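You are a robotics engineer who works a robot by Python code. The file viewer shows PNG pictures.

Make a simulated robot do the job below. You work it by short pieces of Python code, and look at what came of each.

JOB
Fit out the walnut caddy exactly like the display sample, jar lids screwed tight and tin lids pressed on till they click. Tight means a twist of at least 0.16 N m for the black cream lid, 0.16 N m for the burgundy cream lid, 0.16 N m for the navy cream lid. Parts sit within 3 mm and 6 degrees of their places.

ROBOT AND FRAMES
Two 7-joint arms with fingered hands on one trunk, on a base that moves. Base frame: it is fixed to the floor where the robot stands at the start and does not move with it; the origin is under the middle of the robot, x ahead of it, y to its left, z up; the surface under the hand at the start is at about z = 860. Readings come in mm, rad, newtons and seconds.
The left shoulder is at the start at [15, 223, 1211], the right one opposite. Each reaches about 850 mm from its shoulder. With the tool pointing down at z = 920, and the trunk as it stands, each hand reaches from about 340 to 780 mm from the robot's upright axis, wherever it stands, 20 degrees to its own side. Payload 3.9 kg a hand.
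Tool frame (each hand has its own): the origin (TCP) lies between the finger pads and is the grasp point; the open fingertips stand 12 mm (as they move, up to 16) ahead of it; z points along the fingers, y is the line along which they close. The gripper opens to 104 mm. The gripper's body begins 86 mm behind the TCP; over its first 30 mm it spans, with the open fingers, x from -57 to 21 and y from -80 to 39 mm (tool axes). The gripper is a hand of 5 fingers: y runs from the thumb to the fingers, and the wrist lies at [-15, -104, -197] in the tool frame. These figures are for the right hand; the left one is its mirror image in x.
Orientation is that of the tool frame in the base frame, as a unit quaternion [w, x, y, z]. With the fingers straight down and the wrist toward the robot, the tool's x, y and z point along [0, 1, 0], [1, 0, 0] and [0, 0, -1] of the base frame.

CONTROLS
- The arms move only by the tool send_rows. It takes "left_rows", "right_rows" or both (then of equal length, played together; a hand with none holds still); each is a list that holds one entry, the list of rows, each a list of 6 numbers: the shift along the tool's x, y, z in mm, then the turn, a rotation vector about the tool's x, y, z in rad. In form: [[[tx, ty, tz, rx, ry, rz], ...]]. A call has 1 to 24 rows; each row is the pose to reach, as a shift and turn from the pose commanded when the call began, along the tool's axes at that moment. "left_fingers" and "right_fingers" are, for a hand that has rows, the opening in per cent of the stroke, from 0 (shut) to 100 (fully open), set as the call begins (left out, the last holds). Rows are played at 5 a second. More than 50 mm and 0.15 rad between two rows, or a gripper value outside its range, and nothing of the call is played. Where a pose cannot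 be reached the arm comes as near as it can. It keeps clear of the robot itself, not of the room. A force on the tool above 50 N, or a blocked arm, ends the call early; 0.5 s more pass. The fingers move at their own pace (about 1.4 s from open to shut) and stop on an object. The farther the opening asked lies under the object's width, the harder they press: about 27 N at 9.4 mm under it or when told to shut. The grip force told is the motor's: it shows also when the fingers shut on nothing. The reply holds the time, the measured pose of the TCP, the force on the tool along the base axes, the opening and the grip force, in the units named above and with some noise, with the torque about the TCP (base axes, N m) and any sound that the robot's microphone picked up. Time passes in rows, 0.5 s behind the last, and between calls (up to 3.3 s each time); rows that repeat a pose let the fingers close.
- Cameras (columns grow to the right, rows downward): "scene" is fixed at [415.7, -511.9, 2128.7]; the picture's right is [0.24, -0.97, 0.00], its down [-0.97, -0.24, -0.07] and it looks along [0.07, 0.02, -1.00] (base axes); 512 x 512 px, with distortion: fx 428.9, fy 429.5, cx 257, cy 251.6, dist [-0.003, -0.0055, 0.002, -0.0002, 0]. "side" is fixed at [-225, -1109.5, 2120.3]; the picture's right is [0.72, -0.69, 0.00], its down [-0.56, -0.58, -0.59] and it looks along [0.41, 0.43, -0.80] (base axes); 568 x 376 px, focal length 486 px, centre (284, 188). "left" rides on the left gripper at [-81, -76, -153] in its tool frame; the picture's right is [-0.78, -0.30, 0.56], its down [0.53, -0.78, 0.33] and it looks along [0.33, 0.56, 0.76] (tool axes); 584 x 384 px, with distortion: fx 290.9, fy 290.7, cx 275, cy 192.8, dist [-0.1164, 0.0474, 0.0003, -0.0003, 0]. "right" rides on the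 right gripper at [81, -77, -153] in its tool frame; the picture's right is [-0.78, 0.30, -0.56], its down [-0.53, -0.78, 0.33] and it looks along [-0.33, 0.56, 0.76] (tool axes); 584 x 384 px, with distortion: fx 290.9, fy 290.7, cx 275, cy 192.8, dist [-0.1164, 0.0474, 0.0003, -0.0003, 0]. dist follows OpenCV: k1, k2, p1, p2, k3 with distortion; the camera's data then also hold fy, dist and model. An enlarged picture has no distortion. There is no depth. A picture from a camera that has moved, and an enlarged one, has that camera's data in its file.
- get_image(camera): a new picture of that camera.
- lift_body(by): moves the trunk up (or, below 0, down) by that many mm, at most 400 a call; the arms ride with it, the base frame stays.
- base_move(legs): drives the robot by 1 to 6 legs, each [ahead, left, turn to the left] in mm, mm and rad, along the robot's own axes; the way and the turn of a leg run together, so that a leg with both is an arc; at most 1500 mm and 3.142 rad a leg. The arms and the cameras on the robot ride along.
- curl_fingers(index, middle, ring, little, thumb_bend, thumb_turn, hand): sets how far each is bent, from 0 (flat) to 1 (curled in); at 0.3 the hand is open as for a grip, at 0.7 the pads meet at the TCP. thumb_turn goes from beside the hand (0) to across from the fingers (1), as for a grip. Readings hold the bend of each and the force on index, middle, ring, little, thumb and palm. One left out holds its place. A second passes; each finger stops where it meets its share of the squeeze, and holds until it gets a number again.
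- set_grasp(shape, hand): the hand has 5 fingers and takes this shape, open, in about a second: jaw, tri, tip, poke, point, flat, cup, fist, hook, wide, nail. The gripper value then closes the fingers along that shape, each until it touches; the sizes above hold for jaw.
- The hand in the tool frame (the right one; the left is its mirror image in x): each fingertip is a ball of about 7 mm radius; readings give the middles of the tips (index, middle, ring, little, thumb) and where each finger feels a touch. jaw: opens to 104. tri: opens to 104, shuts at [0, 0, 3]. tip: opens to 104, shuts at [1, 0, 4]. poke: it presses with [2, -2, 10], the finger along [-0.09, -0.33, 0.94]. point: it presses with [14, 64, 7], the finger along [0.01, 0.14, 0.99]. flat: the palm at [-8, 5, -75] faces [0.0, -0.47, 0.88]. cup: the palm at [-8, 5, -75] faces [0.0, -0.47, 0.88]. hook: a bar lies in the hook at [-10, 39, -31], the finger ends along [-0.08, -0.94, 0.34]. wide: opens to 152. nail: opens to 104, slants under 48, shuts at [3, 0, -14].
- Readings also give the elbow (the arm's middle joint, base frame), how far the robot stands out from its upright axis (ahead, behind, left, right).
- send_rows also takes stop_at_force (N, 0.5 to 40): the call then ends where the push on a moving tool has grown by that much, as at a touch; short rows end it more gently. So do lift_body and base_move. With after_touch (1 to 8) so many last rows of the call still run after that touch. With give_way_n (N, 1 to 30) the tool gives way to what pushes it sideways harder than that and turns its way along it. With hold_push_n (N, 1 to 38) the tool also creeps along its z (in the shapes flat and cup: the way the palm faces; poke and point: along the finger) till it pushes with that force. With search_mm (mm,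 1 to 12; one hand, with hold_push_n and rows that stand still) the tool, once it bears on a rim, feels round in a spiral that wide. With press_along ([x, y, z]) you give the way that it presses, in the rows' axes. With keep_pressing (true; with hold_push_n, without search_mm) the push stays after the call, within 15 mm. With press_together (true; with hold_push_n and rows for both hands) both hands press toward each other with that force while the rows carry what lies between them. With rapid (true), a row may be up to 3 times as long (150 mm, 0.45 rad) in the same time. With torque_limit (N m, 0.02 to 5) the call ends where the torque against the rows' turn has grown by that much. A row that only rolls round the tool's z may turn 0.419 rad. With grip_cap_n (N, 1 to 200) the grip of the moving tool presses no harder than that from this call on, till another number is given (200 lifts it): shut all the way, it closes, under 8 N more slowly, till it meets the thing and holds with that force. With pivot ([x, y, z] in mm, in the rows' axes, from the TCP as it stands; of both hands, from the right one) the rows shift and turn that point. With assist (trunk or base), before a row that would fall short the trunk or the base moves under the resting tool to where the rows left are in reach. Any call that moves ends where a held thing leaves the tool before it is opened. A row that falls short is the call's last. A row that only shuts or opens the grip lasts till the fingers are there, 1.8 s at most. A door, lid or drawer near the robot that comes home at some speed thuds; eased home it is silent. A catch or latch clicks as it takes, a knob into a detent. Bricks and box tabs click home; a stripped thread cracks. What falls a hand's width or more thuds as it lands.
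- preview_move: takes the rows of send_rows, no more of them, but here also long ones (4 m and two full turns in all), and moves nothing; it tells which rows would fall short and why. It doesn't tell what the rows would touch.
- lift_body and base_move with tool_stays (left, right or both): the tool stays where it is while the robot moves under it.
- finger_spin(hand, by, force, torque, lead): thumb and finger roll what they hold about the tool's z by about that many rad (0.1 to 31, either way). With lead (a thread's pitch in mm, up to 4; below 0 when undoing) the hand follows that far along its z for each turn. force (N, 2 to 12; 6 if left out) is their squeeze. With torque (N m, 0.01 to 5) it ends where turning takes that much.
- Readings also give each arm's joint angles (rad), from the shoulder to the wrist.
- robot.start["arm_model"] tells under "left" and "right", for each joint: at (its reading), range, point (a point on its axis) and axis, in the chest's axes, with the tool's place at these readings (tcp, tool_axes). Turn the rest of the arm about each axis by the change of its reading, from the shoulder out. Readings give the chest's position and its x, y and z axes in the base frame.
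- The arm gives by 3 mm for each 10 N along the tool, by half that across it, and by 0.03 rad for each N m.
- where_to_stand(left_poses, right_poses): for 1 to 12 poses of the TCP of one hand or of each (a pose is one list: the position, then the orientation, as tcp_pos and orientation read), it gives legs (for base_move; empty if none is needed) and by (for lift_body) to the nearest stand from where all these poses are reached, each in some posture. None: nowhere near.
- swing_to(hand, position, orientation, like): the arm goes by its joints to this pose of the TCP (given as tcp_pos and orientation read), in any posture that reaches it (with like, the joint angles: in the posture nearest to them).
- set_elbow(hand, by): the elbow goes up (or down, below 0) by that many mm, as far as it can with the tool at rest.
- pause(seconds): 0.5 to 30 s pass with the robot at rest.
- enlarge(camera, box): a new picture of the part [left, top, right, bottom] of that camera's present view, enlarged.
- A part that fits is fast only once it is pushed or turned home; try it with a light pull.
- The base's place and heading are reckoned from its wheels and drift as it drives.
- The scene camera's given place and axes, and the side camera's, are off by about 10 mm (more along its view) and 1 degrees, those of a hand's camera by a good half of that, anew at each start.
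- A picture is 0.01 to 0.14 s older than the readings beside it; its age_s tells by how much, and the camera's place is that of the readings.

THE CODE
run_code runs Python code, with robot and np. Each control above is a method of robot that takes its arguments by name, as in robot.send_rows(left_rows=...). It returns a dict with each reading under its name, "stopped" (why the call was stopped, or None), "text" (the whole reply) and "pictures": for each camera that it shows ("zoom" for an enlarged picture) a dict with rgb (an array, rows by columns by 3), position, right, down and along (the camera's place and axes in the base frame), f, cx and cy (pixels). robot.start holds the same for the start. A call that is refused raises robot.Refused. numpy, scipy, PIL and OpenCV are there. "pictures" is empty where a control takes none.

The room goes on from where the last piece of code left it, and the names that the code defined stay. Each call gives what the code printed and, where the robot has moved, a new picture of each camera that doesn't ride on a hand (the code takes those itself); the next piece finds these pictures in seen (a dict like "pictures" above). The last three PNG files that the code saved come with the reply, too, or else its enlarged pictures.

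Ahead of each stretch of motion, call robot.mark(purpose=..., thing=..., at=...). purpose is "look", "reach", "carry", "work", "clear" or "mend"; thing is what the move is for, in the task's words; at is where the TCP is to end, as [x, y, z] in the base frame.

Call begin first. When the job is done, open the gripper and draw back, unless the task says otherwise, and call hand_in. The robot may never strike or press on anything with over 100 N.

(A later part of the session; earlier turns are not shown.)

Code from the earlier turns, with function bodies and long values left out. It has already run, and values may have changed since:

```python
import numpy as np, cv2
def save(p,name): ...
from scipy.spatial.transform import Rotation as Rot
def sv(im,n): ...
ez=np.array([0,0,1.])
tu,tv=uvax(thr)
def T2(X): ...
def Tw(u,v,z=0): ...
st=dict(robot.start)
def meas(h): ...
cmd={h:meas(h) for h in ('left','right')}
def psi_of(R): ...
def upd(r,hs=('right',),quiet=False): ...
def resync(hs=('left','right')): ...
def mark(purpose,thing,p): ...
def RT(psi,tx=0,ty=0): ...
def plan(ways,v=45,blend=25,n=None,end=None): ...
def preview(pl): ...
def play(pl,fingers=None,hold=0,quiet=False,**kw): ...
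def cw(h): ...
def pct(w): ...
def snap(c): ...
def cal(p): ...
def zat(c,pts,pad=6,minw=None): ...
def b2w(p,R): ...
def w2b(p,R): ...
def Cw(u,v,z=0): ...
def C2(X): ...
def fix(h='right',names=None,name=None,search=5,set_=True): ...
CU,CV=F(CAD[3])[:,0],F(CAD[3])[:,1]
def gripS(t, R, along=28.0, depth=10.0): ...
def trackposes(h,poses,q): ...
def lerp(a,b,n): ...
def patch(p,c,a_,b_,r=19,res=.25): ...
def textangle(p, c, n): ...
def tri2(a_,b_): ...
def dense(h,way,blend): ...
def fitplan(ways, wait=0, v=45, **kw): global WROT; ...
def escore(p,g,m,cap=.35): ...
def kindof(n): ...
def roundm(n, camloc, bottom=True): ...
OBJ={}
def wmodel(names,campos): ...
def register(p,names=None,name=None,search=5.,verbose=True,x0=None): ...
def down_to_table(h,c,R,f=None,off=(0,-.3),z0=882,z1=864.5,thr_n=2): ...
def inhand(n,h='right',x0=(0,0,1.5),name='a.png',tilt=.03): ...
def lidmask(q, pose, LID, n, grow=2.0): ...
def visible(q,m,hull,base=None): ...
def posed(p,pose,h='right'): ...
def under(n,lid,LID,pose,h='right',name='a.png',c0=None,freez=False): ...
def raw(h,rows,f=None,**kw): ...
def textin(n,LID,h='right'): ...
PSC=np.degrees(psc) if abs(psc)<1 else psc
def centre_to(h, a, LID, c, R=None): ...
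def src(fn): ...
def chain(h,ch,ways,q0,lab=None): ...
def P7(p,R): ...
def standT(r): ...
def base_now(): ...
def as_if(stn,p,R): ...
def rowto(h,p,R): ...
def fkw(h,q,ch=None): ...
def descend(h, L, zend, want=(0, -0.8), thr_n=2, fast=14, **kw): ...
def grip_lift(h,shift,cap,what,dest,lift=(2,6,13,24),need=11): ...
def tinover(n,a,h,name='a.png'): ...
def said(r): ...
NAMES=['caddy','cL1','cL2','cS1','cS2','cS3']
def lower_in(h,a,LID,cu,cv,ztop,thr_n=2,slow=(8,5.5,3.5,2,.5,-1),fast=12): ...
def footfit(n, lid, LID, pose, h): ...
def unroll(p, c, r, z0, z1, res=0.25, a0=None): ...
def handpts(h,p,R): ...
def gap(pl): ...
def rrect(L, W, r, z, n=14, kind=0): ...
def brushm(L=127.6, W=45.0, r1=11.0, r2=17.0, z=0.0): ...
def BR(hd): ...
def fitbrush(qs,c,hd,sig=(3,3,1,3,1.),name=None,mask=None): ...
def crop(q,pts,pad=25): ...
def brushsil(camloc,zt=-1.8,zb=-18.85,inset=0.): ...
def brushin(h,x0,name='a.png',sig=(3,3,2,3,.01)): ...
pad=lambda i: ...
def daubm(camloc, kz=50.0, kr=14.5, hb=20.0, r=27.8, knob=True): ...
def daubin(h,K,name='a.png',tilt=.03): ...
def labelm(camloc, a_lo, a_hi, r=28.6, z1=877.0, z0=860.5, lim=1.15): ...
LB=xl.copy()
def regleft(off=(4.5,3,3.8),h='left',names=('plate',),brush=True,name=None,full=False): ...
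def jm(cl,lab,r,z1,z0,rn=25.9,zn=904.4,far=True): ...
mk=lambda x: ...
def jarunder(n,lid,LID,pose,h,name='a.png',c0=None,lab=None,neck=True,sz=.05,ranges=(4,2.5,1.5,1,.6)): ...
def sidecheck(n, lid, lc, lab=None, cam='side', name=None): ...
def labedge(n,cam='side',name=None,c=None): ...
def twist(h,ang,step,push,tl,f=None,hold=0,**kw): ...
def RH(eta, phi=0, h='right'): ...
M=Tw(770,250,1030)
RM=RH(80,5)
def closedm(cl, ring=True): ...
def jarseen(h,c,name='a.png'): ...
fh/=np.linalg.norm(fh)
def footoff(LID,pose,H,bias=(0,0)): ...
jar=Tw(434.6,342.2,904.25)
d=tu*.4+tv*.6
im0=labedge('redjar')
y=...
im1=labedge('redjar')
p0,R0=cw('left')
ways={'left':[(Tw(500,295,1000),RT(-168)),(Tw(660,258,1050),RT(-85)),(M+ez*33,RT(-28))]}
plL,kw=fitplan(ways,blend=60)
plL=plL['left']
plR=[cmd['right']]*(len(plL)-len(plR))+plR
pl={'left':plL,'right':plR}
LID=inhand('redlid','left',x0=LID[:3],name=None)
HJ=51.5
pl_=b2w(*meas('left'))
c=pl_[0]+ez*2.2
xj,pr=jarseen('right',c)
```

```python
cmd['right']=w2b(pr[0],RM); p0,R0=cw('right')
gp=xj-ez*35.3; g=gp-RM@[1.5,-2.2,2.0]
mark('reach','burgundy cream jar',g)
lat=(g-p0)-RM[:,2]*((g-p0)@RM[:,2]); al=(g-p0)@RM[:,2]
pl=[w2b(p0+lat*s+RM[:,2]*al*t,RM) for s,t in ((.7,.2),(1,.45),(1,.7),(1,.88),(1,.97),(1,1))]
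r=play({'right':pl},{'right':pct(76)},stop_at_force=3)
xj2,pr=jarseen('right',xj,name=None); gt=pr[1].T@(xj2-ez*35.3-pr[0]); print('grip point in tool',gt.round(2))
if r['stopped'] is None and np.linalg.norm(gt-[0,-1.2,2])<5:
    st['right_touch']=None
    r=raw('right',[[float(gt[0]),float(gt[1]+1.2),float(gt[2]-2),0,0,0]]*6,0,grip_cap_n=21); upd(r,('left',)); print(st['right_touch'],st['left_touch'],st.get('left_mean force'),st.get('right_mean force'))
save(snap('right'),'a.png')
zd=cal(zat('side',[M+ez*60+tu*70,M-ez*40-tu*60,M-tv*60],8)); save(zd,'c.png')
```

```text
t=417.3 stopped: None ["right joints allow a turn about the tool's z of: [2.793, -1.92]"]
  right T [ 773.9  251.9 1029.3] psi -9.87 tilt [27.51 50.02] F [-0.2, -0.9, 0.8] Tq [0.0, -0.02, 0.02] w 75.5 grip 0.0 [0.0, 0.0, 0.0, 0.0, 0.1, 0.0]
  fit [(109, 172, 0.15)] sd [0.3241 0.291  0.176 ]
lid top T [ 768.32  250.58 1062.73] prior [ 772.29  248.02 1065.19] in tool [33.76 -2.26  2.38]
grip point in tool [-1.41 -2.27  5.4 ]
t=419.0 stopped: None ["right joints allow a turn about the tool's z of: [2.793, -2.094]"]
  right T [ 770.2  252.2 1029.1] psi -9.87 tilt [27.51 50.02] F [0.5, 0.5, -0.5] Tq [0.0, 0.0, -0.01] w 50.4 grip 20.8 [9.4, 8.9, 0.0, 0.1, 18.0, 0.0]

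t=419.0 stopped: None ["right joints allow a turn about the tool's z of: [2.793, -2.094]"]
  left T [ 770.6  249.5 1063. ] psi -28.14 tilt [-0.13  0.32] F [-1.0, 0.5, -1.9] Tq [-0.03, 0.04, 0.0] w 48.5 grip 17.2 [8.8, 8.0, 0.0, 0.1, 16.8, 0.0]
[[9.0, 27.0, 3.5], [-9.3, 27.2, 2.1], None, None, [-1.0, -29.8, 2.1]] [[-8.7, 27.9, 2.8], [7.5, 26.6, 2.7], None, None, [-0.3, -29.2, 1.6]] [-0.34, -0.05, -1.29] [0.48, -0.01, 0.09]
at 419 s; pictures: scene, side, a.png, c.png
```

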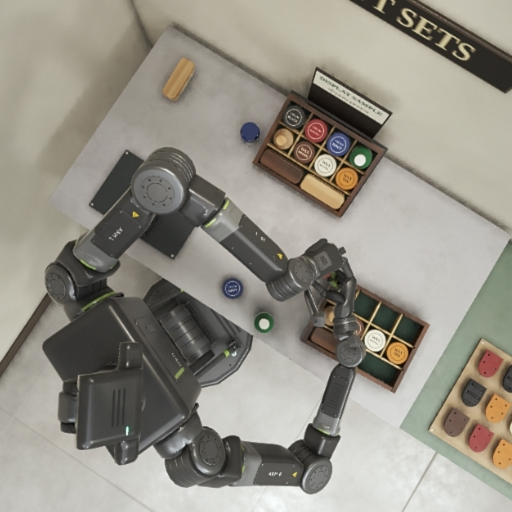

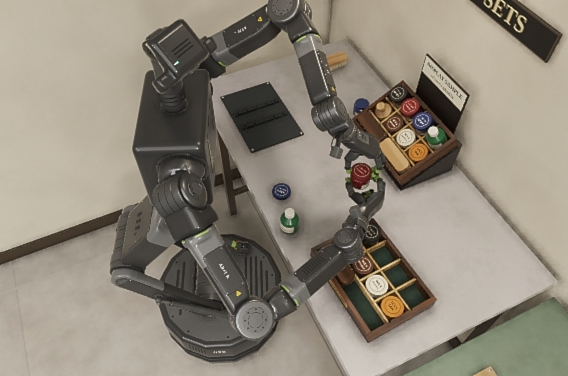

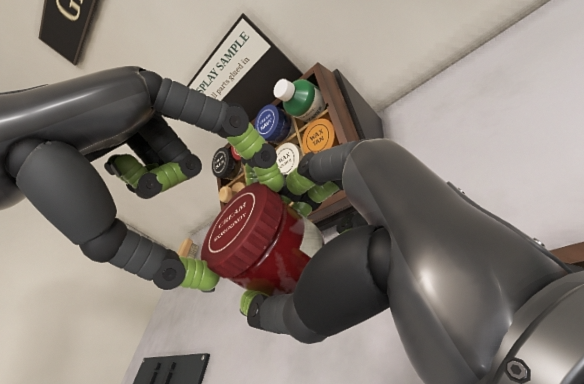

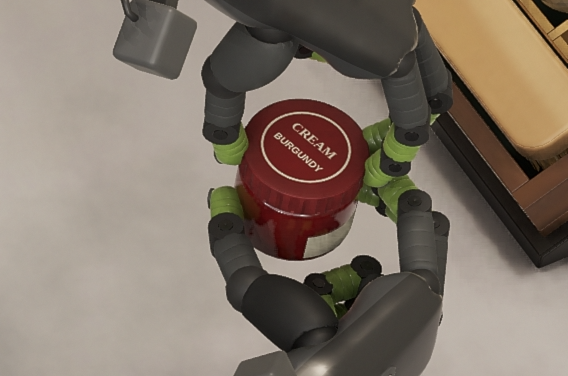

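```python
mark('work','burgundy cream lid',cw('left')[0])
angs=np.r_[np.arange(1,7)*.12,.72+np.arange(1,19)*.065]
r=raw('left',[[0,0,float(min(a_,1.3)*.64),0,0,float(a_)] for a_ in angs],0,torque_limit=.25,grip_cap_n=21); upd(r,('right',)); print(st['right_touch'],st['left_touch'])
LID=inhand('redlid','left',x0=LID[:3],name=None); dt=textin('redlid',LID,'left')
save(snap('right'),'a.png')
zd=cal(zat('side',[M+ez*60+tu*70,M-ez*40-tu*60,M-tv*60],8)); save(zd,'c.png')
```

```text
t=423.8 stopped: stopped in row 18 (left hand): the torque grew by the amount asked; the commanded pose is now the measured one ["left joints allow a turn about the tool's z of: [1.222, -2.793]", 'stopped in row 18 (left hand): the torque grew by the amount asked; the commanded pose is now the measured one']
  left T [ 771.   249.1 1061.8] psi -108.98 tilt [-0.47  0.4 ] F [-0.5, 0.1, -2.4] Tq [0.0, -0.03, 0.18] w 47.1 grip 20.6 [11.6, 10.5, 0.1, 0.1, 20.4, 0.1]
stopped in row 18 (left hand): the torque grew by the amount asked; the commanded pose is now the measured one
t=423.8 stopped: stopped in row 18 (left hand): the torque grew by the amount asked; the commanded pose is now the measured one ["left joints allow a turn about the tool's z of: [1.222, -2.793]", 'stopped in row 18 (left hand): the torque grew by the amount asked; the commanded pose is now the measured one']
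  right T [ 769.9  251.7 1028.8] psi -10.81 tilt [28.34 49.56] F [0.4, 0.9, 1.0] Tq [-0.04, -0.03, -0.24] w 46.5 grip 20.9 [10.2, 10.1, 0.0, 0.1, 21.6, 0.0]
[[9.2, 26.0, 2.8], [-8.1, 26.1, 3.2], None, None, [-0.6, -31.1, 2.4]] [[-8.1, 28.3, 4.2], [8.2, 27.0, 3.1], None, None, [-0.5, -28.9, 2.3]]
  fit [(111, 171, 0.23), (126, 171, 0.06)] sd [0.1734 0.1839 0.3663 0.0079 0.0075]
redlid in tool [-0.72  1.52 -0.48] tilt deg [0.42 0.72]
text -62.0 score 1.0 psi -109.0
at 424 s; pictures: scene, side, a.png, c.png
```

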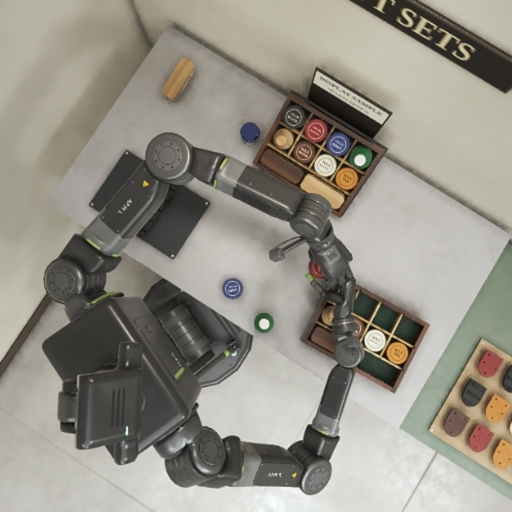

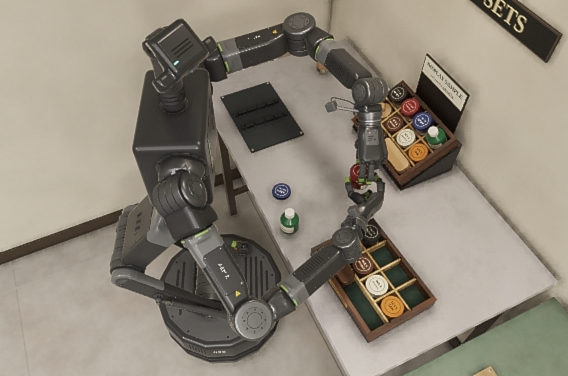

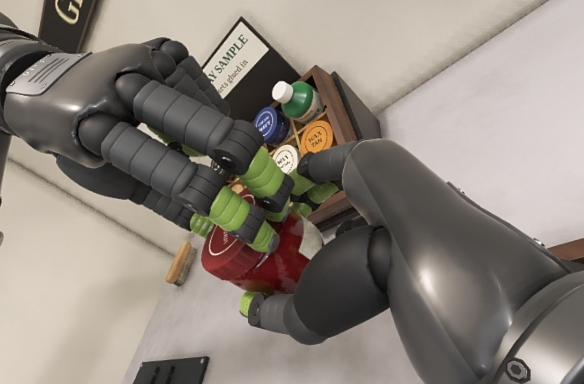

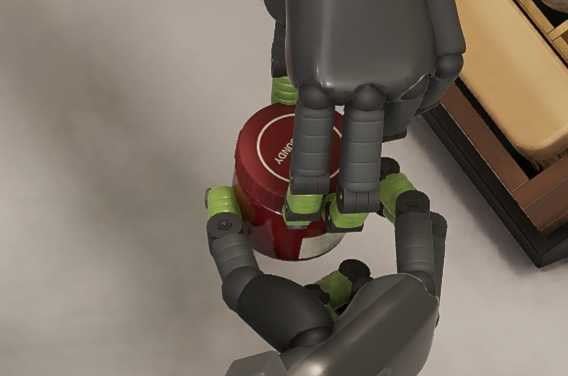

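```python
r=raw('left',[[0,0,0,0,0,.04],[0,0,0,0,0,.075]]); upd(r,('right',)); print(st['right_touch'],st['left_touch'])
LID=inhand('redlid','left',x0=LID[:3],name='a.png'); dt=textin('redlid',LID,'left')
```

```text
t=424.7 stopped: None ["left joints allow a turn about the tool's z of: [1.047, -2.793]"]
  left T [ 771.1  249.5 1061.8] psi -113.01 tilt [-0.43  0.16] F [0.4, -1.4, -3.6] Tq [-0.02, 0.05, 0.32] w 46.8 grip 21.1 [11.5, 10.7, 0.0, 0.1, 20.7, 0.0]

t=424.7 stopped: None ["left joints allow a turn about the tool's z of: [1.047, -2.793]"]
  right T [ 770.1  251.9 1029. ] psi -10.88 tilt [28.41 49.54] F [-1.1, 0.2, 1.1] Tq [-0.02, -0.05, -0.36] w 46.4 grip 20.9 [9.6, 9.5, 0.0, 0.0, 21.5, 0.0]
[[9.4, 26.0, 3.5], [-8.7, 26.0, 3.1], None, None, [0.0, -31.0, 1.2]] [[-8.1, 28.2, 3.6], [8.4, 27.2, 2.3], None, None, [-1.2, -29.2, 1.6]]
  fit [(117, 171, 0.24), (124, 171, 0.05)] sd [0.1763 0.1873 0.3706 0.0077 0.0074]
redlid in tool [-0.71  1.43 -0.47] tilt deg [0.55 0.1 ]
text -66.0 score 0.9 psi -113.0
at 425 s; pictures: scene, side, a.png
```

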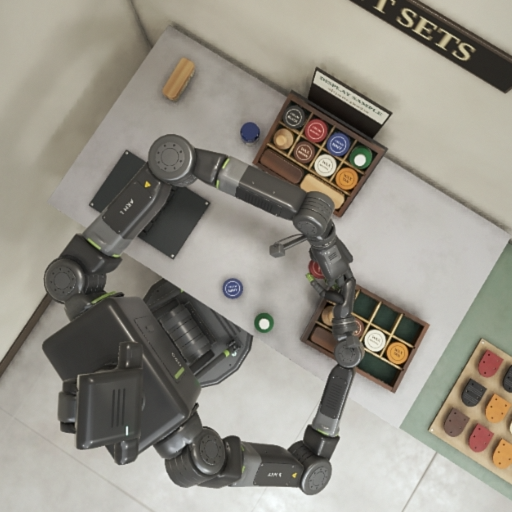

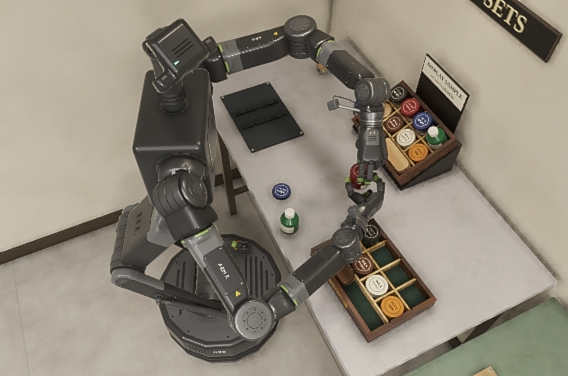

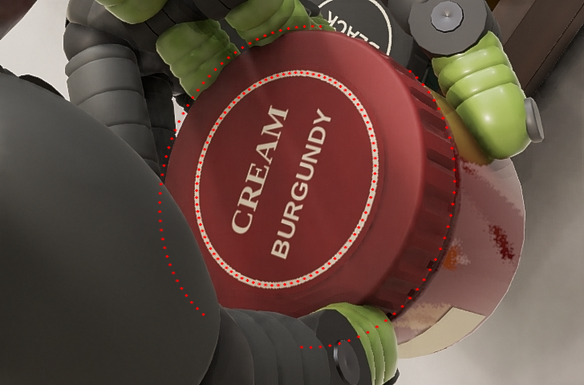

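```python
park=Tw(1135,50,1030)
mark('clear','burgundy cream jar',park)
r=raw('right',[[0]*6]*2,pct(80)); resync()
LID=inhand('redlid','left',x0=LID[:3],name=None); dt=textin('redlid',LID,'left')
pR,RR=cw('right'); p0,R0=cw('left'); R1=RT(PSC-dt)
tgt=Cw(-34.7,64.5,HJ+10)-R1@LID[:3]-ez*3.5-tu*4+tv*3
plR=plan({'right':[(pR-fh*70-ez*6,RM),(M-RM[:,2]*190,RM),(park,RT(15))]},v=45,blend=50)['right']
plL=plan({'left':[(p0+(tgt-p0)*np.array([.9,.9,.55]),R1),(tgt,R1)]},v=36)['left']
n=max(len(plR),len(plL)+5); plL=[cmd['left']]*(n-len(plL))+plL; plR=plR+[plR[-1]]*(n-len(plR)); pl={'left':plL,'right':plR}
print(n,gap(pl)); pv=preview({'left':plL+[w2b(tgt-ez*42,R1)],'right':plR+[plR[-1]]})
sv(np.zeros((8,8,3),np.uint8),'a.png')
```

```text
t=426.6 stopped: None ["right joints allow a turn about the tool's z of: [2.793, -2.094]"]
  right T [ 769.9  251.8 1028.8] psi -10.34 tilt [27.94 49.8 ] F [-0.5, 0.6, 0.5] Tq [0.0, 0.02, -0.01] w 80.7 grip 0.1 [0.0, 0.0, 0.0, 0.1, 0.1, 0.0]

  fit [(109, 171, 0.22), (119, 171, 0.06)] sd [0.1858 0.1941 0.3818 0.008  0.0076]
redlid in tool [-0.53  1.46 -0.9 ] tilt deg [0.2 1.3]
text -68.0 score 0.9 psi -113.0
20 [ 26.  23.  39.  73. 107. 131. 131. 129. 132. 138. 147. 159. 174. 185.
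 196. 185. 166. 142. 130. 126.]
preview 21 rows: every row is in reach
left fingertips at the last pose, as now bent (base frame): [[453.0, -855.0, 916.0], [468.0, -845.0, 917.0], [465.0, -807.0, 986.0], [475.0, -799.0, 991.0], [429.0, -793.0, 917.0]]
right fingertips at the last pose, as now bent (base frame): [[253.0, -927.0, 1032.0], [252.0, -945.0, 1032.0], [197.0, -957.0, 1092.0], [195.0, -968.0, 1098.0], [157.0, -929.0, 1033.0]]
at 427 s; pictures: scene, side, a.png
```

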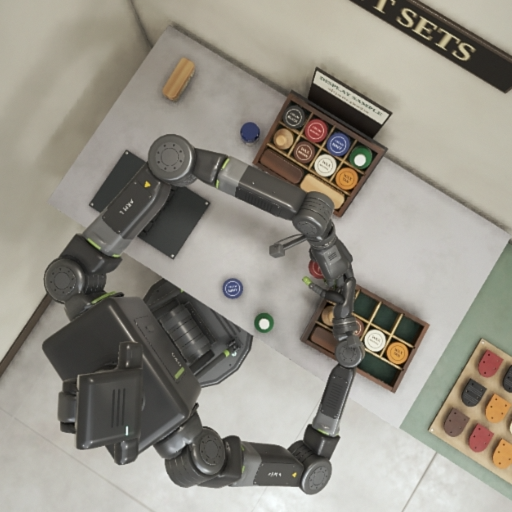

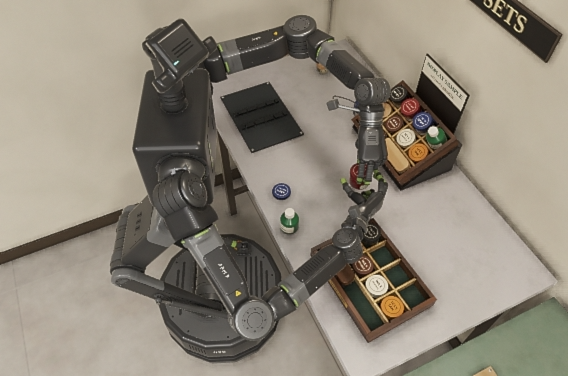

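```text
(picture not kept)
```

```python
mark('carry','burgundy cream jar',Cw(-34.7,64.5,17))
r=play(pl,{'left':0,'right':pct(70)},grip_cap_n=18); print(st['left_touch'],st['left_joint angles'],st['right_joint angles'])
LID=inhand('redlid','left',x0=LID[:3],name=None)
a=fix('left',NAMES,'a.png',search=6,set_=False); print('lid top C',C2(a[0]+a[1]@LID[:3]).round(2)); dt=textin('redlid',LID,'left')
```

```text
t=431.1 stopped: None ["left joints allow a turn about the tool's z of: [0.873, 0.0]", "right joints allow a turn about the tool's z of: [1.92, -2.269]"]
  left T [953.2 239.5 957.7] psi -41.99 tilt [-0.28  0.16] F [0.0, 1.0, -1.3] Tq [-0.02, -0.05, 0.02] w 47.0 grip 17.5 [9.4, 8.9, 0.1, 0.0, 17.7, 0.0]
  right T [1134.7   47.3 1030.1] psi 15.13 tilt [ 0.24 -0.09] F [0.4, -0.2, 0.8] Tq [-0.01, -0.01, -0.02] w 69.3 grip 0.0 [0.0, 0.1, 0.1, 0.1, 0.0, 0.0]
[[-8.7, 28.2, 3.4], [8.0, 27.3, 2.3], None, None, [-1.1, -29.2, 2.1]] [1.571, -0.367, -1.71, 0.824, 1.114, -1.056, 1.007] [0.738, 1.487, -0.548, 1.593, 1.866, -1.197, -0.614]
  fit [(118, 171, 0.21), (123, 171, 0.09)] sd [0.1811 0.1912 0.3777 0.0081 0.0081]
redlid in tool [-1.07  1.49 -0.81] tilt deg [0.66 2.67]
  fit [(1125, 1454, 0.11)] sd [0.2253 0.2241 0.1096 0.0008 0.0009 0.0004]
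  cam shift T [ 4.39 -2.79  4.61] rot deg T [-0.28  0.08 -0.53]
actual T [957.78 234.75 961.16] psi -42.60 tilt(u,v) [-0.09 -0.59]
cmd    T [951.42 240.29 957.81] psi -41.71 tilt(u,v) [0. 0.]
lid top C [-32.08  61.45  61.25]
text 2.0 score 1.0 psi -41.7
at 431 s; pictures: scene, side, a.png
```

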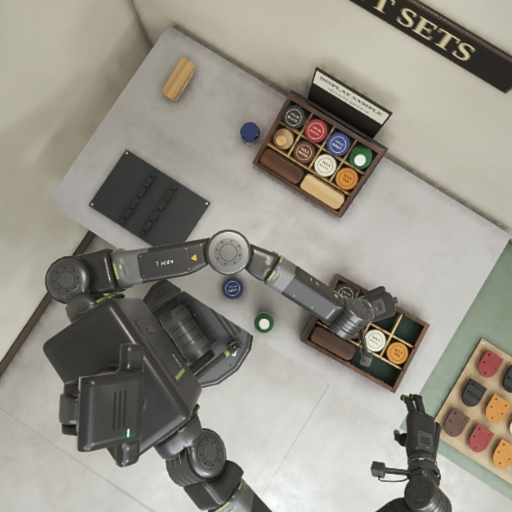

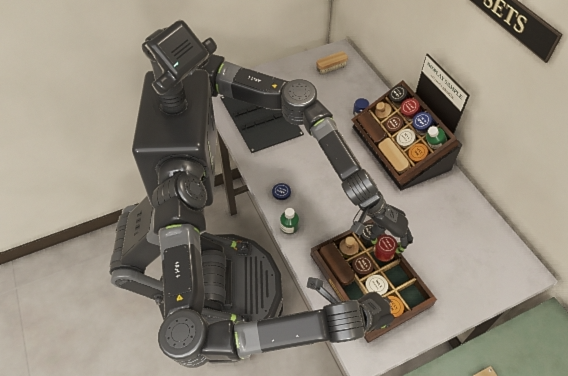

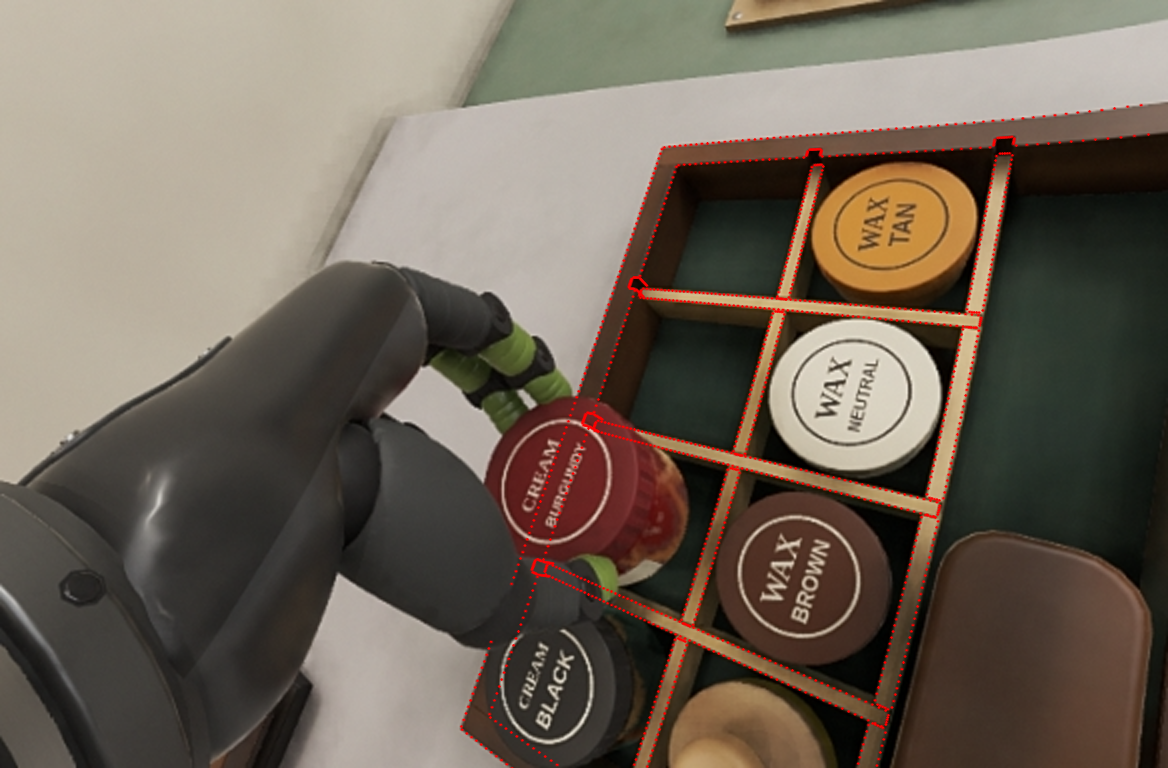

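```python
cmd['left']=w2b(a[0],RT(psi_of(a[1]))); p0,R0=cw('left'); R1=R0@Rot.from_rotvec([0,-(LID[4]-np.radians(.5)),0]).as_matrix()
d=Cw(-34.7,64.5,0)-(a[0]+a[1]@LID[:3])-CV*.6+CU*.4; d[2]=0
r=play({'left':[w2b(p0+d*s-ez*z,R1) for s,z in ((.7,1),(1,4),(1,9),(1,15),(1,24),(1,34))]},stop_at_force=3)
LID=inhand('redlid','left',x0=LID[:3],name=None,tilt=.05)
a=fix('left',NAMES,'a.png',search=6,set_=False); lc=a[0]+a[1]@LID[:3]; fo=footoff(LID,a,HJ,(.5,.3)); print('lid top C',C2(lc).round(2),'foot',C2(lc+fo).round(2))
```

```text
t=433.2 stopped: None ["left joints allow a turn about the tool's z of: [0.873, -0.175]"]
  left T [949.7 243.1 923.5] psi -41.99 tilt [-2.02 -0.88] F [0.3, 0.2, -1.8] Tq [-0.02, -0.01, -0.02] w 47.0 grip 18.0 [9.5, 8.7, 0.0, 0.0, 17.6, 0.0]
  fit [(114, 171, 0.16), (130, 171, 0.12)] sd [0.1871 0.1963 0.3916 0.008  0.0084]
redlid in tool [-1.29  1.39 -0.98] tilt deg [1.24 2.38]
  fit [(1105, 1371, 0.08)] sd [0.1858 0.1929 0.0981 0.0008 0.0009 0.0004]
  cam shift T [ 3.04 -2.43  4.79] rot deg T [-0.34  0.03 -0.59]
actual T [954.98 238.03 926.94] psi -42.61 tilt(u,v) [ 1.41 -1.89]
cmd    T [955.42 237.06 927.16] psi -42.60 tilt(u,v) [ 1.59 -1.47]
lid top C [-34.63  64.7   27.25] foot [-35.24  63.81  27.25]
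at 433 s; pictures: scene, side, a.png
```

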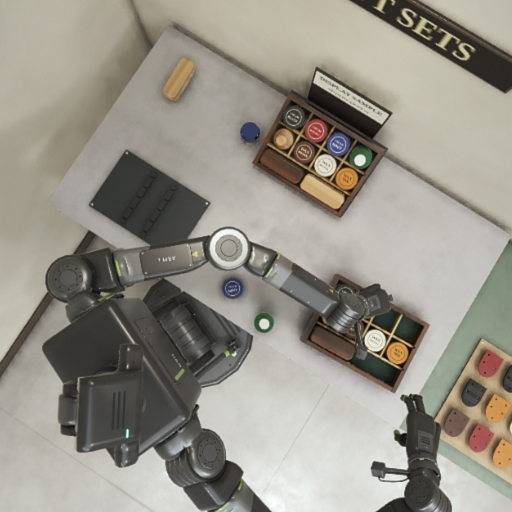

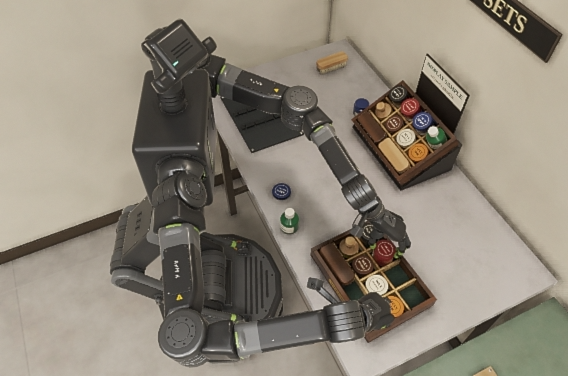

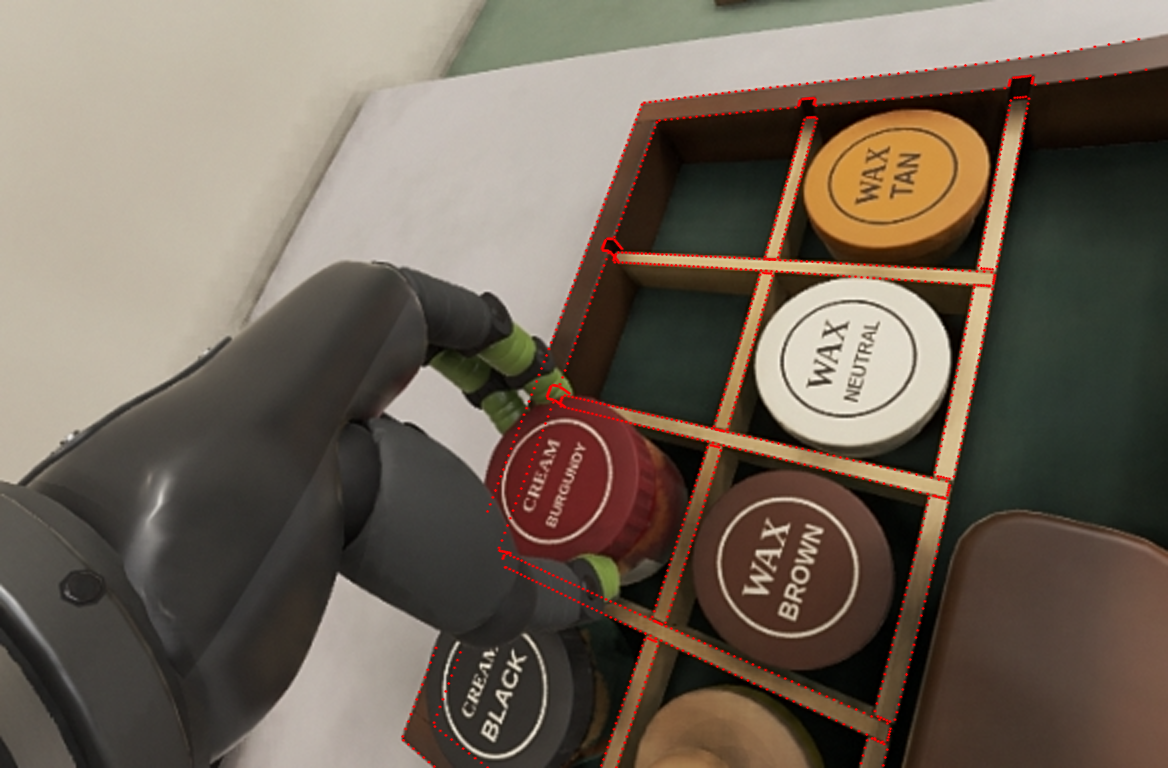

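```python
p0,R0=cw('left'); d=CU*.3+CV*.4
r=play({'left':[w2b(p0+d-ez*z,R0) for z in (2.5,5,6.5,7.7,8.7)]},stop_at_force=4)
p0,R0=cw('left'); mark('clear','burgundy cream jar',p0+ez*60)
r=play({'left':[w2b(p0-ez*(.6 if r['stopped'] else 0),R0)]*3},{'left':pct(66)})
a=fix('left',NAMES,None,search=6); LID=inhand('redlid','left',x0=LID[:3],tilt=.05); print('lid top C',C2(a[0]+a[1]@LID[:3]).round(2)); dt=textin('redlid',LID,'left')
```

```text
t=435.2 stopped: stopped in row 5 (left hand): the force on the tool changed by as much as was asked; the commanded pose now lies on the row's line, as far along as the tool got ["left joints allow a turn about the tool's z of: [0.873, -0.175]", "stopped in row 5 (left hand): the force on the tool changed by as much as was asked; the commanded pose now lies on the row's line, as far along as the tool got"]
  left T [948.6 242.3 917. ] psi -41.99 tilt [-2.1  -1.02] F [0.1, -0.6, 0.0] Tq [-0.04, -0.03, -0.02] w 47.0 grip 18.2 [10.2, 7.8, 0.0, 0.1, 17.0, 0.1]
t=437.0 stopped: None ["left joints allow a turn about the tool's z of: [0.873, -0.175]"]
  left T [951.6 241.7 916.2] psi -41.99 tilt [-1.99 -0.99] F [-1.0, 0.2, 0.4] Tq [0.04, -0.01, 0.03] w 67.6 grip 0.1 [0.0, 0.0, 0.1, 0.0, 0.1, 0.0]
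  fit [(1089, 1343, 0.08)] sd [0.1787 0.1825 0.0962 0.0008 0.0009 0.0004]
  cam shift T [ 2.58 -2.22  3.98] rot deg T [-0.34  0.13 -0.6 ]
actual T [955.28 237.65 918.93] psi -42.62 tilt(u,v) [ 1.41 -1.89]
cmd    T [948.57 242.29 916.4 ] psi -41.99 tilt(u,v) [ 1.65 -1.66]
  fit [(125, 171, 0.22), (129, 171, 0.08)] sd [0.1677 0.1723 0.3468 0.008  0.0079]
redlid in tool [-0.73  1.55 -1.93] tilt deg [0.15 2.1 ]
lid top C [-34.65  64.84  20.17]
text 4.0 score 1.0 psi -42.6
at 437 s; pictures: scene, side, a.png
```

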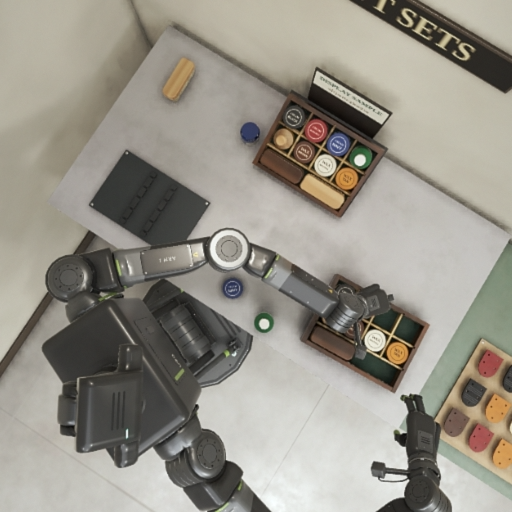

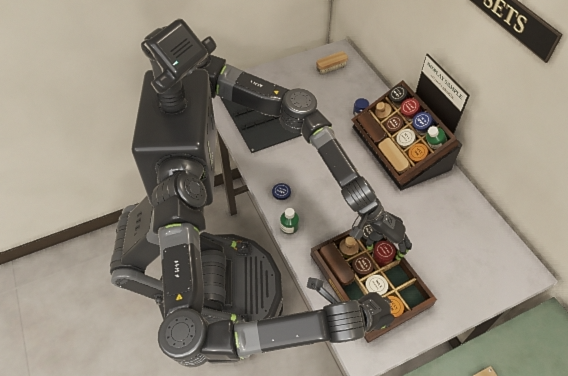

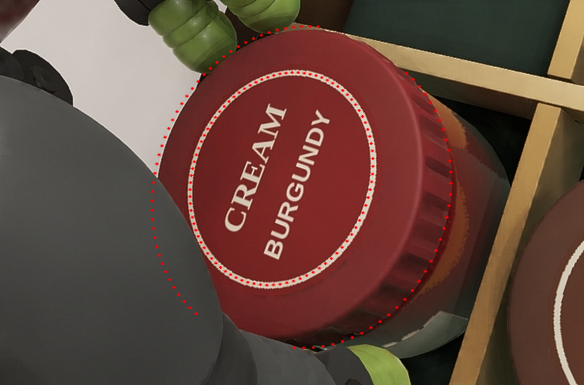

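```python
p0,R0=cw('left'); pR,RR=cw('right'); lb=LB[:3]
def pv_(h,ws):
    r=robot.preview_move(**{h+'_rows':[[rowto(h,*w) for w in ws]]}) if False else None
def pvw(h,ws):
    pl=[]; prev=cw(h)
    for w in ws:
        n=max(1,int(np.ceil(np.degrees(Rot.from_matrix(prev[1].T@w[1]).magnitude())/50))); pl+=lerp(prev,w,n); prev=w
    r=robot.preview_move(**{h+'_rows':[[rowto(h,*w) for w in pl]]}); return '%d rows: '%len(pl)+r['text'].split('\n')[0][:230]
for S in (Tw(690,270,899),Tw(660,290,899)):
    print(T2(S)[:2])
    print(' L',pvw('left',[(p0+ez*60,R0),(Tw(450,300,990),RT(20)),(lb+ez*45,RT(92.8)),(lb-ez*3,RT(92.8)),(lb+ez*70,RT(92.8)),(Tw(330,330,975),RT(88)),(S+ez*50,RT(88)),(S,RT(88))]))
    print(' R',pvw('right',[(S+ez*60,RT(-92)),(S,RT(-92)),(S+ez*70,RT(-92)),(Cw(68,-69.6,60),RT(3)),(Cw(68,-69.6,10),RT(3))]))
nl=OBJ['navylid']
for W_ in (Tw(690,215,908),Tw(660,200,908),Tw(720,230,908)):
    for top in (150,175):
        print(T2(W_)[:2],top,pvw('right',[(nl+ez*50,RT(49)),(nl,RT(49)),(nl+ez*70,RT(49)),(W_+ez*30,RT(top))]+[(W_,RT(ps)) for ps in np.arange(top,top-301,-25)]))
sv(np.zeros((8,8,3),np.uint8),'a.png')
```

```text
[690. 270.]
 L 10 rows: every row is in reach
 R 8 rows: right hand would fall short: row 2, 3, 4, 5, 6, 7 (row 2: the arm would meet the other arm; short by 96.0 mm and 0.349 rad; another posture of the arm reaches the last pose; with assist the robot looks for a place from which the r
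[660. 290.]
 L 10 rows: every row is in reach
 R 8 rows: right hand would fall short: row 2, 3, 4, 5, 6, 7 (row 2: the arm would meet the other arm; short by 121.0 mm and 0.419 rad; another posture of the arm reaches the last pose; with assist the robot looks for a place from which the 
[690. 215.] 150 19 rows: right hand would fall short: row 4, 5, 6, 7, 8, 9, 10, 11, 12, 13, 14, 15, 16, 17, 18, 19 (row 4: the arm would meet the other arm; short by 14.0 mm and 0.157 rad; the last pose is in reach with the trunk moved by -50.0 mm; with a
[690. 215.] 175 19 rows: right hand would fall short: row 4, 5, 6, 7, 8, 9, 10, 11, 12, 13, 14, 15, 16, 17, 18, 19 (row 4: the arm would meet the other arm; short by 19.0 mm and 0.262 rad; the last pose is in reach with the trunk moved by -200.0 mm; with 
[660. 200.] 150 19 rows: right hand would fall short: row 4, 5, 6, 7, 8, 9, 10, 11, 12, 13, 14, 15, 16, 17, 18, 19 (row 4: the arm would meet the other arm; short by 10.0 mm and 0.14 rad; the last pose is in reach with the trunk moved by -200.0 mm; with a
[660. 200.] 175 19 rows: right hand would fall short: row 4, 5, 6, 7, 8, 9, 10, 11, 12, 13, 14, 15, 16, 17, 18, 19 (row 4: the arm would meet the other arm; short by 14.0 mm and 0.244 rad; the last pose is in reach with the trunk moved by -200.0 mm; with 
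[720. 230.] 150 19 rows: right hand would fall short: row 4, 5, 6, 7, 8, 9, 10, 11, 12, 13, 14, 15, 16, 17, 18, 19 (row 4: the arm would meet the other arm; short by 20.0 mm and 0.175 rad; the last pose is in reach with the trunk moved by -50.0 mm; with a
[720. 230.] 175 19 rows: right hand would fall short: row 4, 5, 6, 7, 8, 9, 10, 11, 12, 13, 14, 15, 16, 17, 18, 19 (row 4: the arm would meet the other arm; short by 24.0 mm and 0.279 rad; the last pose is in reach with the trunk moved by -200.0 mm; with
at 437 s; pictures: scene, side, a.png
```

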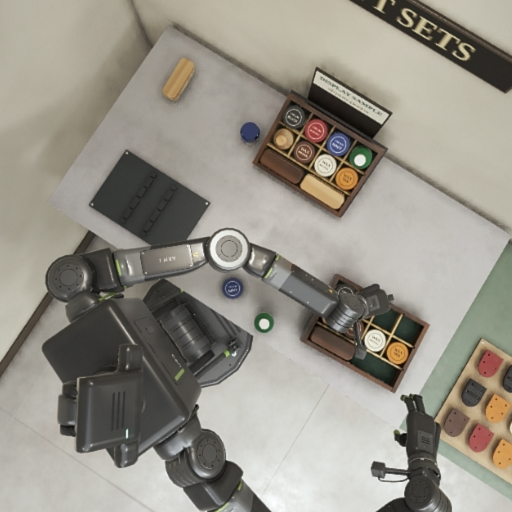

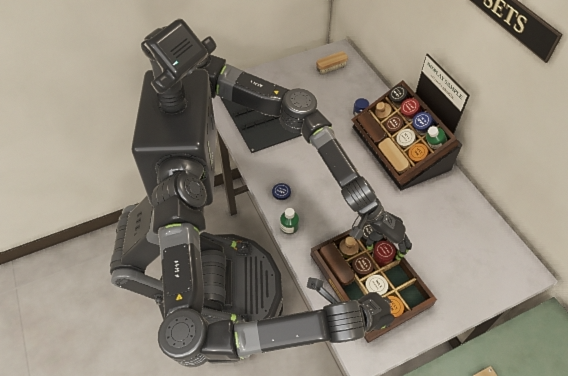

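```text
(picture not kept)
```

```python
mark('reach','light brush',lb-ez*2); R1=RT(92.8)
ways={'left':[(p0+ez*62,RT(-42)),(Tw(450,290,995),RT(25)),(lb+ez*80+tu*35-tv*30,RT(86)),(lb+ez*44-tu*2,R1)]}
pl,kw=fitplan(ways,blend=50); print(len(pl['left']),kw); pv=preview(pl)
sv(np.zeros((8,8,3),np.uint8),'a.png')
if 'every row' in pv['text']:
    r=play(pl,{'left':pct(63)},**kw); print(st['left_joint angles'])
    pm=b2w(*meas('left')); cmd['left']=w2b(pm[0]+tu*4.5+tv*5+ez*3.7,RT(psi_of(pm[1]))); p0,R0=cw('left')
    save(snap('left'),'b.png')
    B=brushin('left',np.r_[R0.T@(lb-p0),90])
```

```text
23 {}
preview 23 rows: every row is in reach
left fingertips at the last pose, as now bent (base frame): [[990.0, -94.0, 942.0], [974.0, -90.0, 942.0], [946.0, -131.0, 1002.0], [935.0, -129.0, 1008.0], [962.0, -171.0, 944.0]]
t=442.6 stopped: None ["left joints allow a turn about the tool's z of: [2.618, -0.349]"]
  left T [127.7 512.7 940.6] psi 93.53 tilt [ 0.17 -0.48] F [-0.4, 0.1, -0.9] Tq [-0.02, 0.02, -0.01] w 64.1 grip 0.1 [0.1, 0.1, 0.0, 0.0, 0.0, 0.0]
[1.534, 0.955, -1.702, 0.859, 1.061, -1.639, 1.941]
  fit [(59, 116, 0.07), (70, 116, 0.26)] sd [0.1392 0.2437 0.567  0.1511 0.01  ]
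brush T [137.7  518.38 901.8 ] hd 182.92 dz -0.00
  in tool [-0.32 -5.55 42.5  89.38]
at 443 s; pictures: scene, side, b.png, a.png
```

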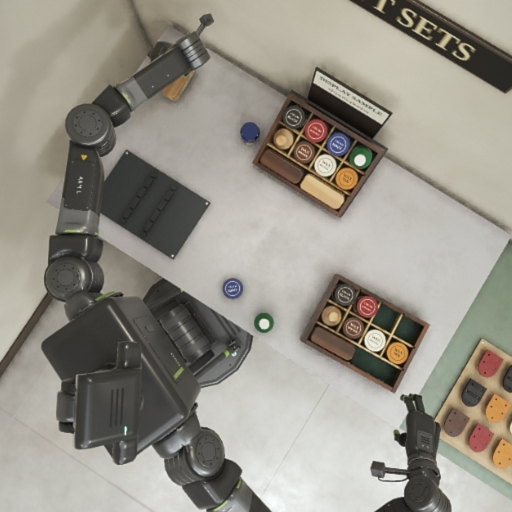

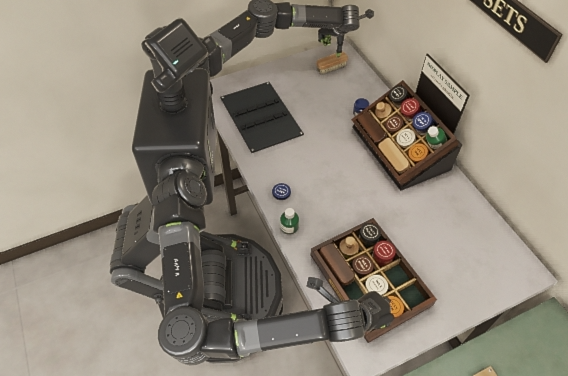

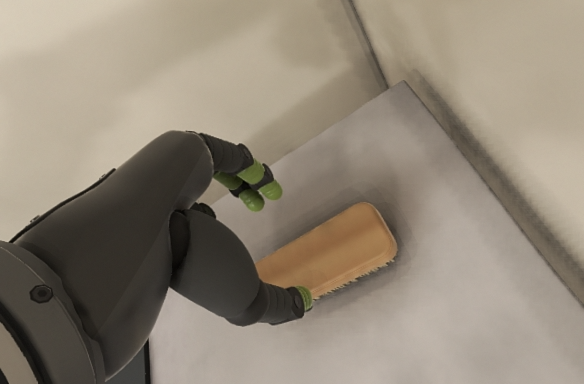

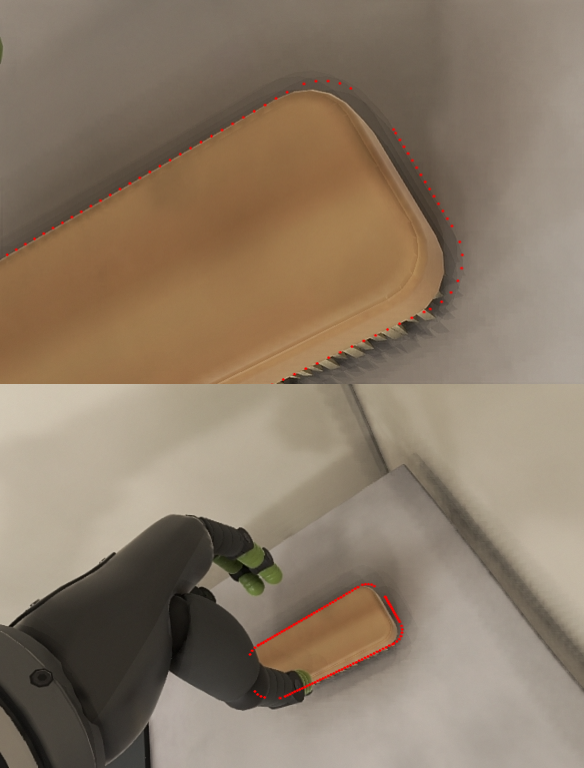

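```python
B=brushin('left',B+[3.8,0,0,0])
pR,RR=cw('right')
for S in (Tw(690,270,899),Tw(660,290,899),Tw(720,280,899)):
    print(T2(S)[:2],' R',pvw('right',[(S+ez*60,RT(-92)),(S,RT(-92)),(S+ez*70,RT(-92)),(Cw(68,-69.6,60),RT(3)),(Cw(68,-69.6,10),RT(3))]))
for W_ in (Tw(690,215,908),Tw(660,200,908),Tw(720,230,908)):
    for top in (150,175):
        print(T2(W_)[:2],top,pvw('right',[(nl+ez*50,RT(49)),(nl,RT(49)),(nl+ez*70,RT(49)),(W_+ez*30,RT(top))]+[(W_,RT(ps)) for ps in np.arange(top,top-301,-25)]))
```

```text
fit [(67, 113, 0.09), (84, 113, 0.23)] sd [0.089  0.2725 0.6087 0.1467 0.01  ]
brush T [137.96 514.89 901.95] hd 182.98 dz 0.00
  in tool [ 3.18 -5.6  42.35 89.44]
[690. 270.]  R 8 rows: every row is in reach
[660. 290.]  R 8 rows: every row is in reach
[720. 280.]  R 8 rows: every row is in reach
[690. 215.] 150 19 rows: right hand would fall short: row 18, 19 (row 18: joint 6, 7 at its end (1 is at the shoulder); short by 1.0 mm and 0.192 rad; another posture of the arm reaches the last pose; with assist the robot looks for a place from which the
[690. 215.] 175 19 rows: right hand would fall short: row 19 (row 19: joint 6, 7 at its end (1 is at the shoulder); short by 1.0 mm and 0.192 rad; another posture of the arm reaches the last pose; with assist the robot looks for a place from which the row
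[660. 200.] 150 19 rows: right hand would fall short: row 18, 19 (row 18: joint 6, 7 at its end (1 is at the shoulder); short by 2.0 mm and 0.297 rad; another posture of the arm reaches the last pose; with assist the robot looks for a place from which the
[660. 200.] 175 19 rows: right hand would fall short: row 19 (row 19: joint 6, 7 at its end (1 is at the shoulder); short by 2.0 mm and 0.297 rad; another posture of the arm reaches the last pose; with assist the robot looks for a place from which the row
[720. 230.] 150 19 rows: right hand would fall short: row 19 (row 19: joint 3, 7 at its end (1 is at the shoulder); short by 1.0 mm and 0.122 rad; another posture of the arm reaches the last pose; with assist the robot looks for a place from which the row
[720. 230.] 175 19 rows: every row is in reach
at 443 s; pictures: scene, side, a.png
```

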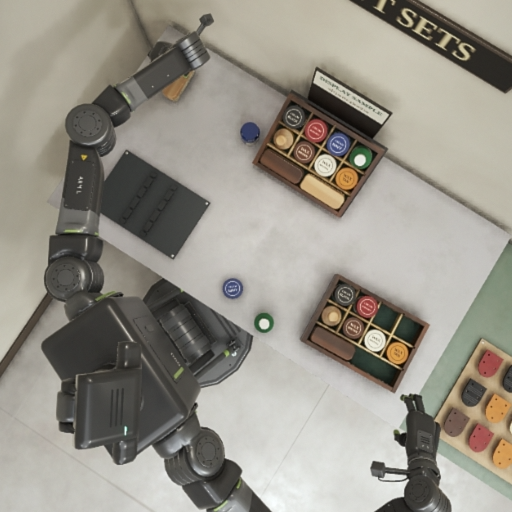

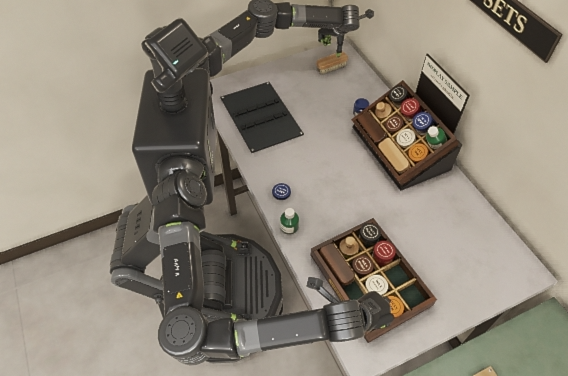

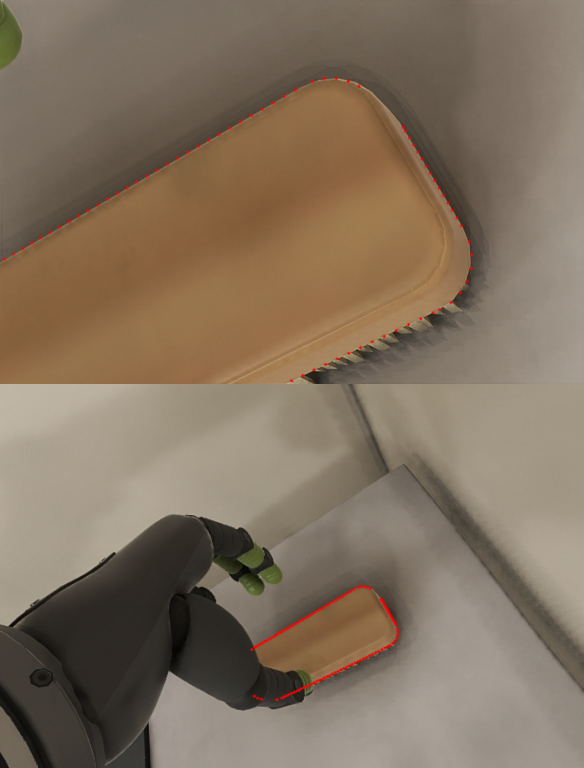

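```python
S=Tw(690,275,901.5)
r=descend('left',B,-1.5,want=(1.0,-.5),thr_n=3)
B=brushin('left',(1,-.5,-1.5,89.4),name=None)
sv(np.zeros((8,8,3),np.uint8),'a.png')
if r['stopped'] is None:
    p0,R0=cw('left'); g=p0+R0@[0,np.clip(B[1]+.5,-2.5,2.5),0]; st['left_touch']=None
    r=play({'left':[w2b(g,R0)]*6},{'left':0},grip_cap_n=15); print(st['left_touch'])
    if st['left_finger forces'][4]>10:
        mark('carry','light brush',S)
        r=play({'left':[w2b(g+ez*z,R0) for z in (2,6,13,26,44)]}); print(st['left_touch'])
        B=brushin('left',(1,-.5,-1.5,90))
```

```text
t=445.4 stopped: None ["left joints allow a turn about the tool's z of: [2.618, -0.349]"]
  left T [133.5 513.4 897.1] psi 93.53 tilt [ 0.17 -0.48] F [-0.6, 0.2, 0.5] Tq [0.06, 0.01, -0.03] w 64.1 grip 0.0 [0.0, 0.1, 0.0, 0.0, 0.1, 0.0]
  fit [(69, 99, 0.06), (63, 99, 0.26)] sd [0.0945 0.3452 0.5519 0.2075 0.01  ]
brush T [137.56 513.85 900.66] hd 183.22 dz 0.00
  in tool [ 2.010e+00 -3.000e-02 -2.100e-01  8.968e+01]
t=447.9 stopped: None ["left joints allow a turn about the tool's z of: [2.618, -0.349]"]
  left T [132.3 513.1 898. ] psi 93.53 tilt [ 0.17 -0.48] F [-0.4, 0.8, 0.0] Tq [-0.02, 0.01, 0.0] w 39.3 grip 14.8 [7.2, 7.2, 0.1, 0.1, 14.4, 0.0]
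[[-7.7, 21.6, 3.9], [8.8, 21.1, 3.8], None, None, [-1.0, -25.3, 3.0]]
t=449.3 stopped: None ["left joints allow a turn about the tool's z of: [2.618, -0.349]"]
  left T [133.  512.3 942.1] psi 93.53 tilt [ 0.39 -0.52] F [-0.2, -0.4, -1.3] Tq [0.0, 0.0, -0.02] w 39.3 grip 15.2 [7.1, 7.2, 0.0, 0.1, 14.3, 0.0]
[[-7.6, 21.5, 3.9], [8.9, 21.5, 4.0], None, None, [0.2, -25.3, 3.3]]
  fit [(66, 99, 0.04), (64, 99, 0.22)] sd [0.0969 0.337  0.5239 0.2166 0.01  ]
brush T [137.24 513.4  944.93] hd 183.29 dz 0.00
  in tool [ 2.44 -0.16 -0.48 89.76]
at 449 s; pictures: scene, side, a.png
```

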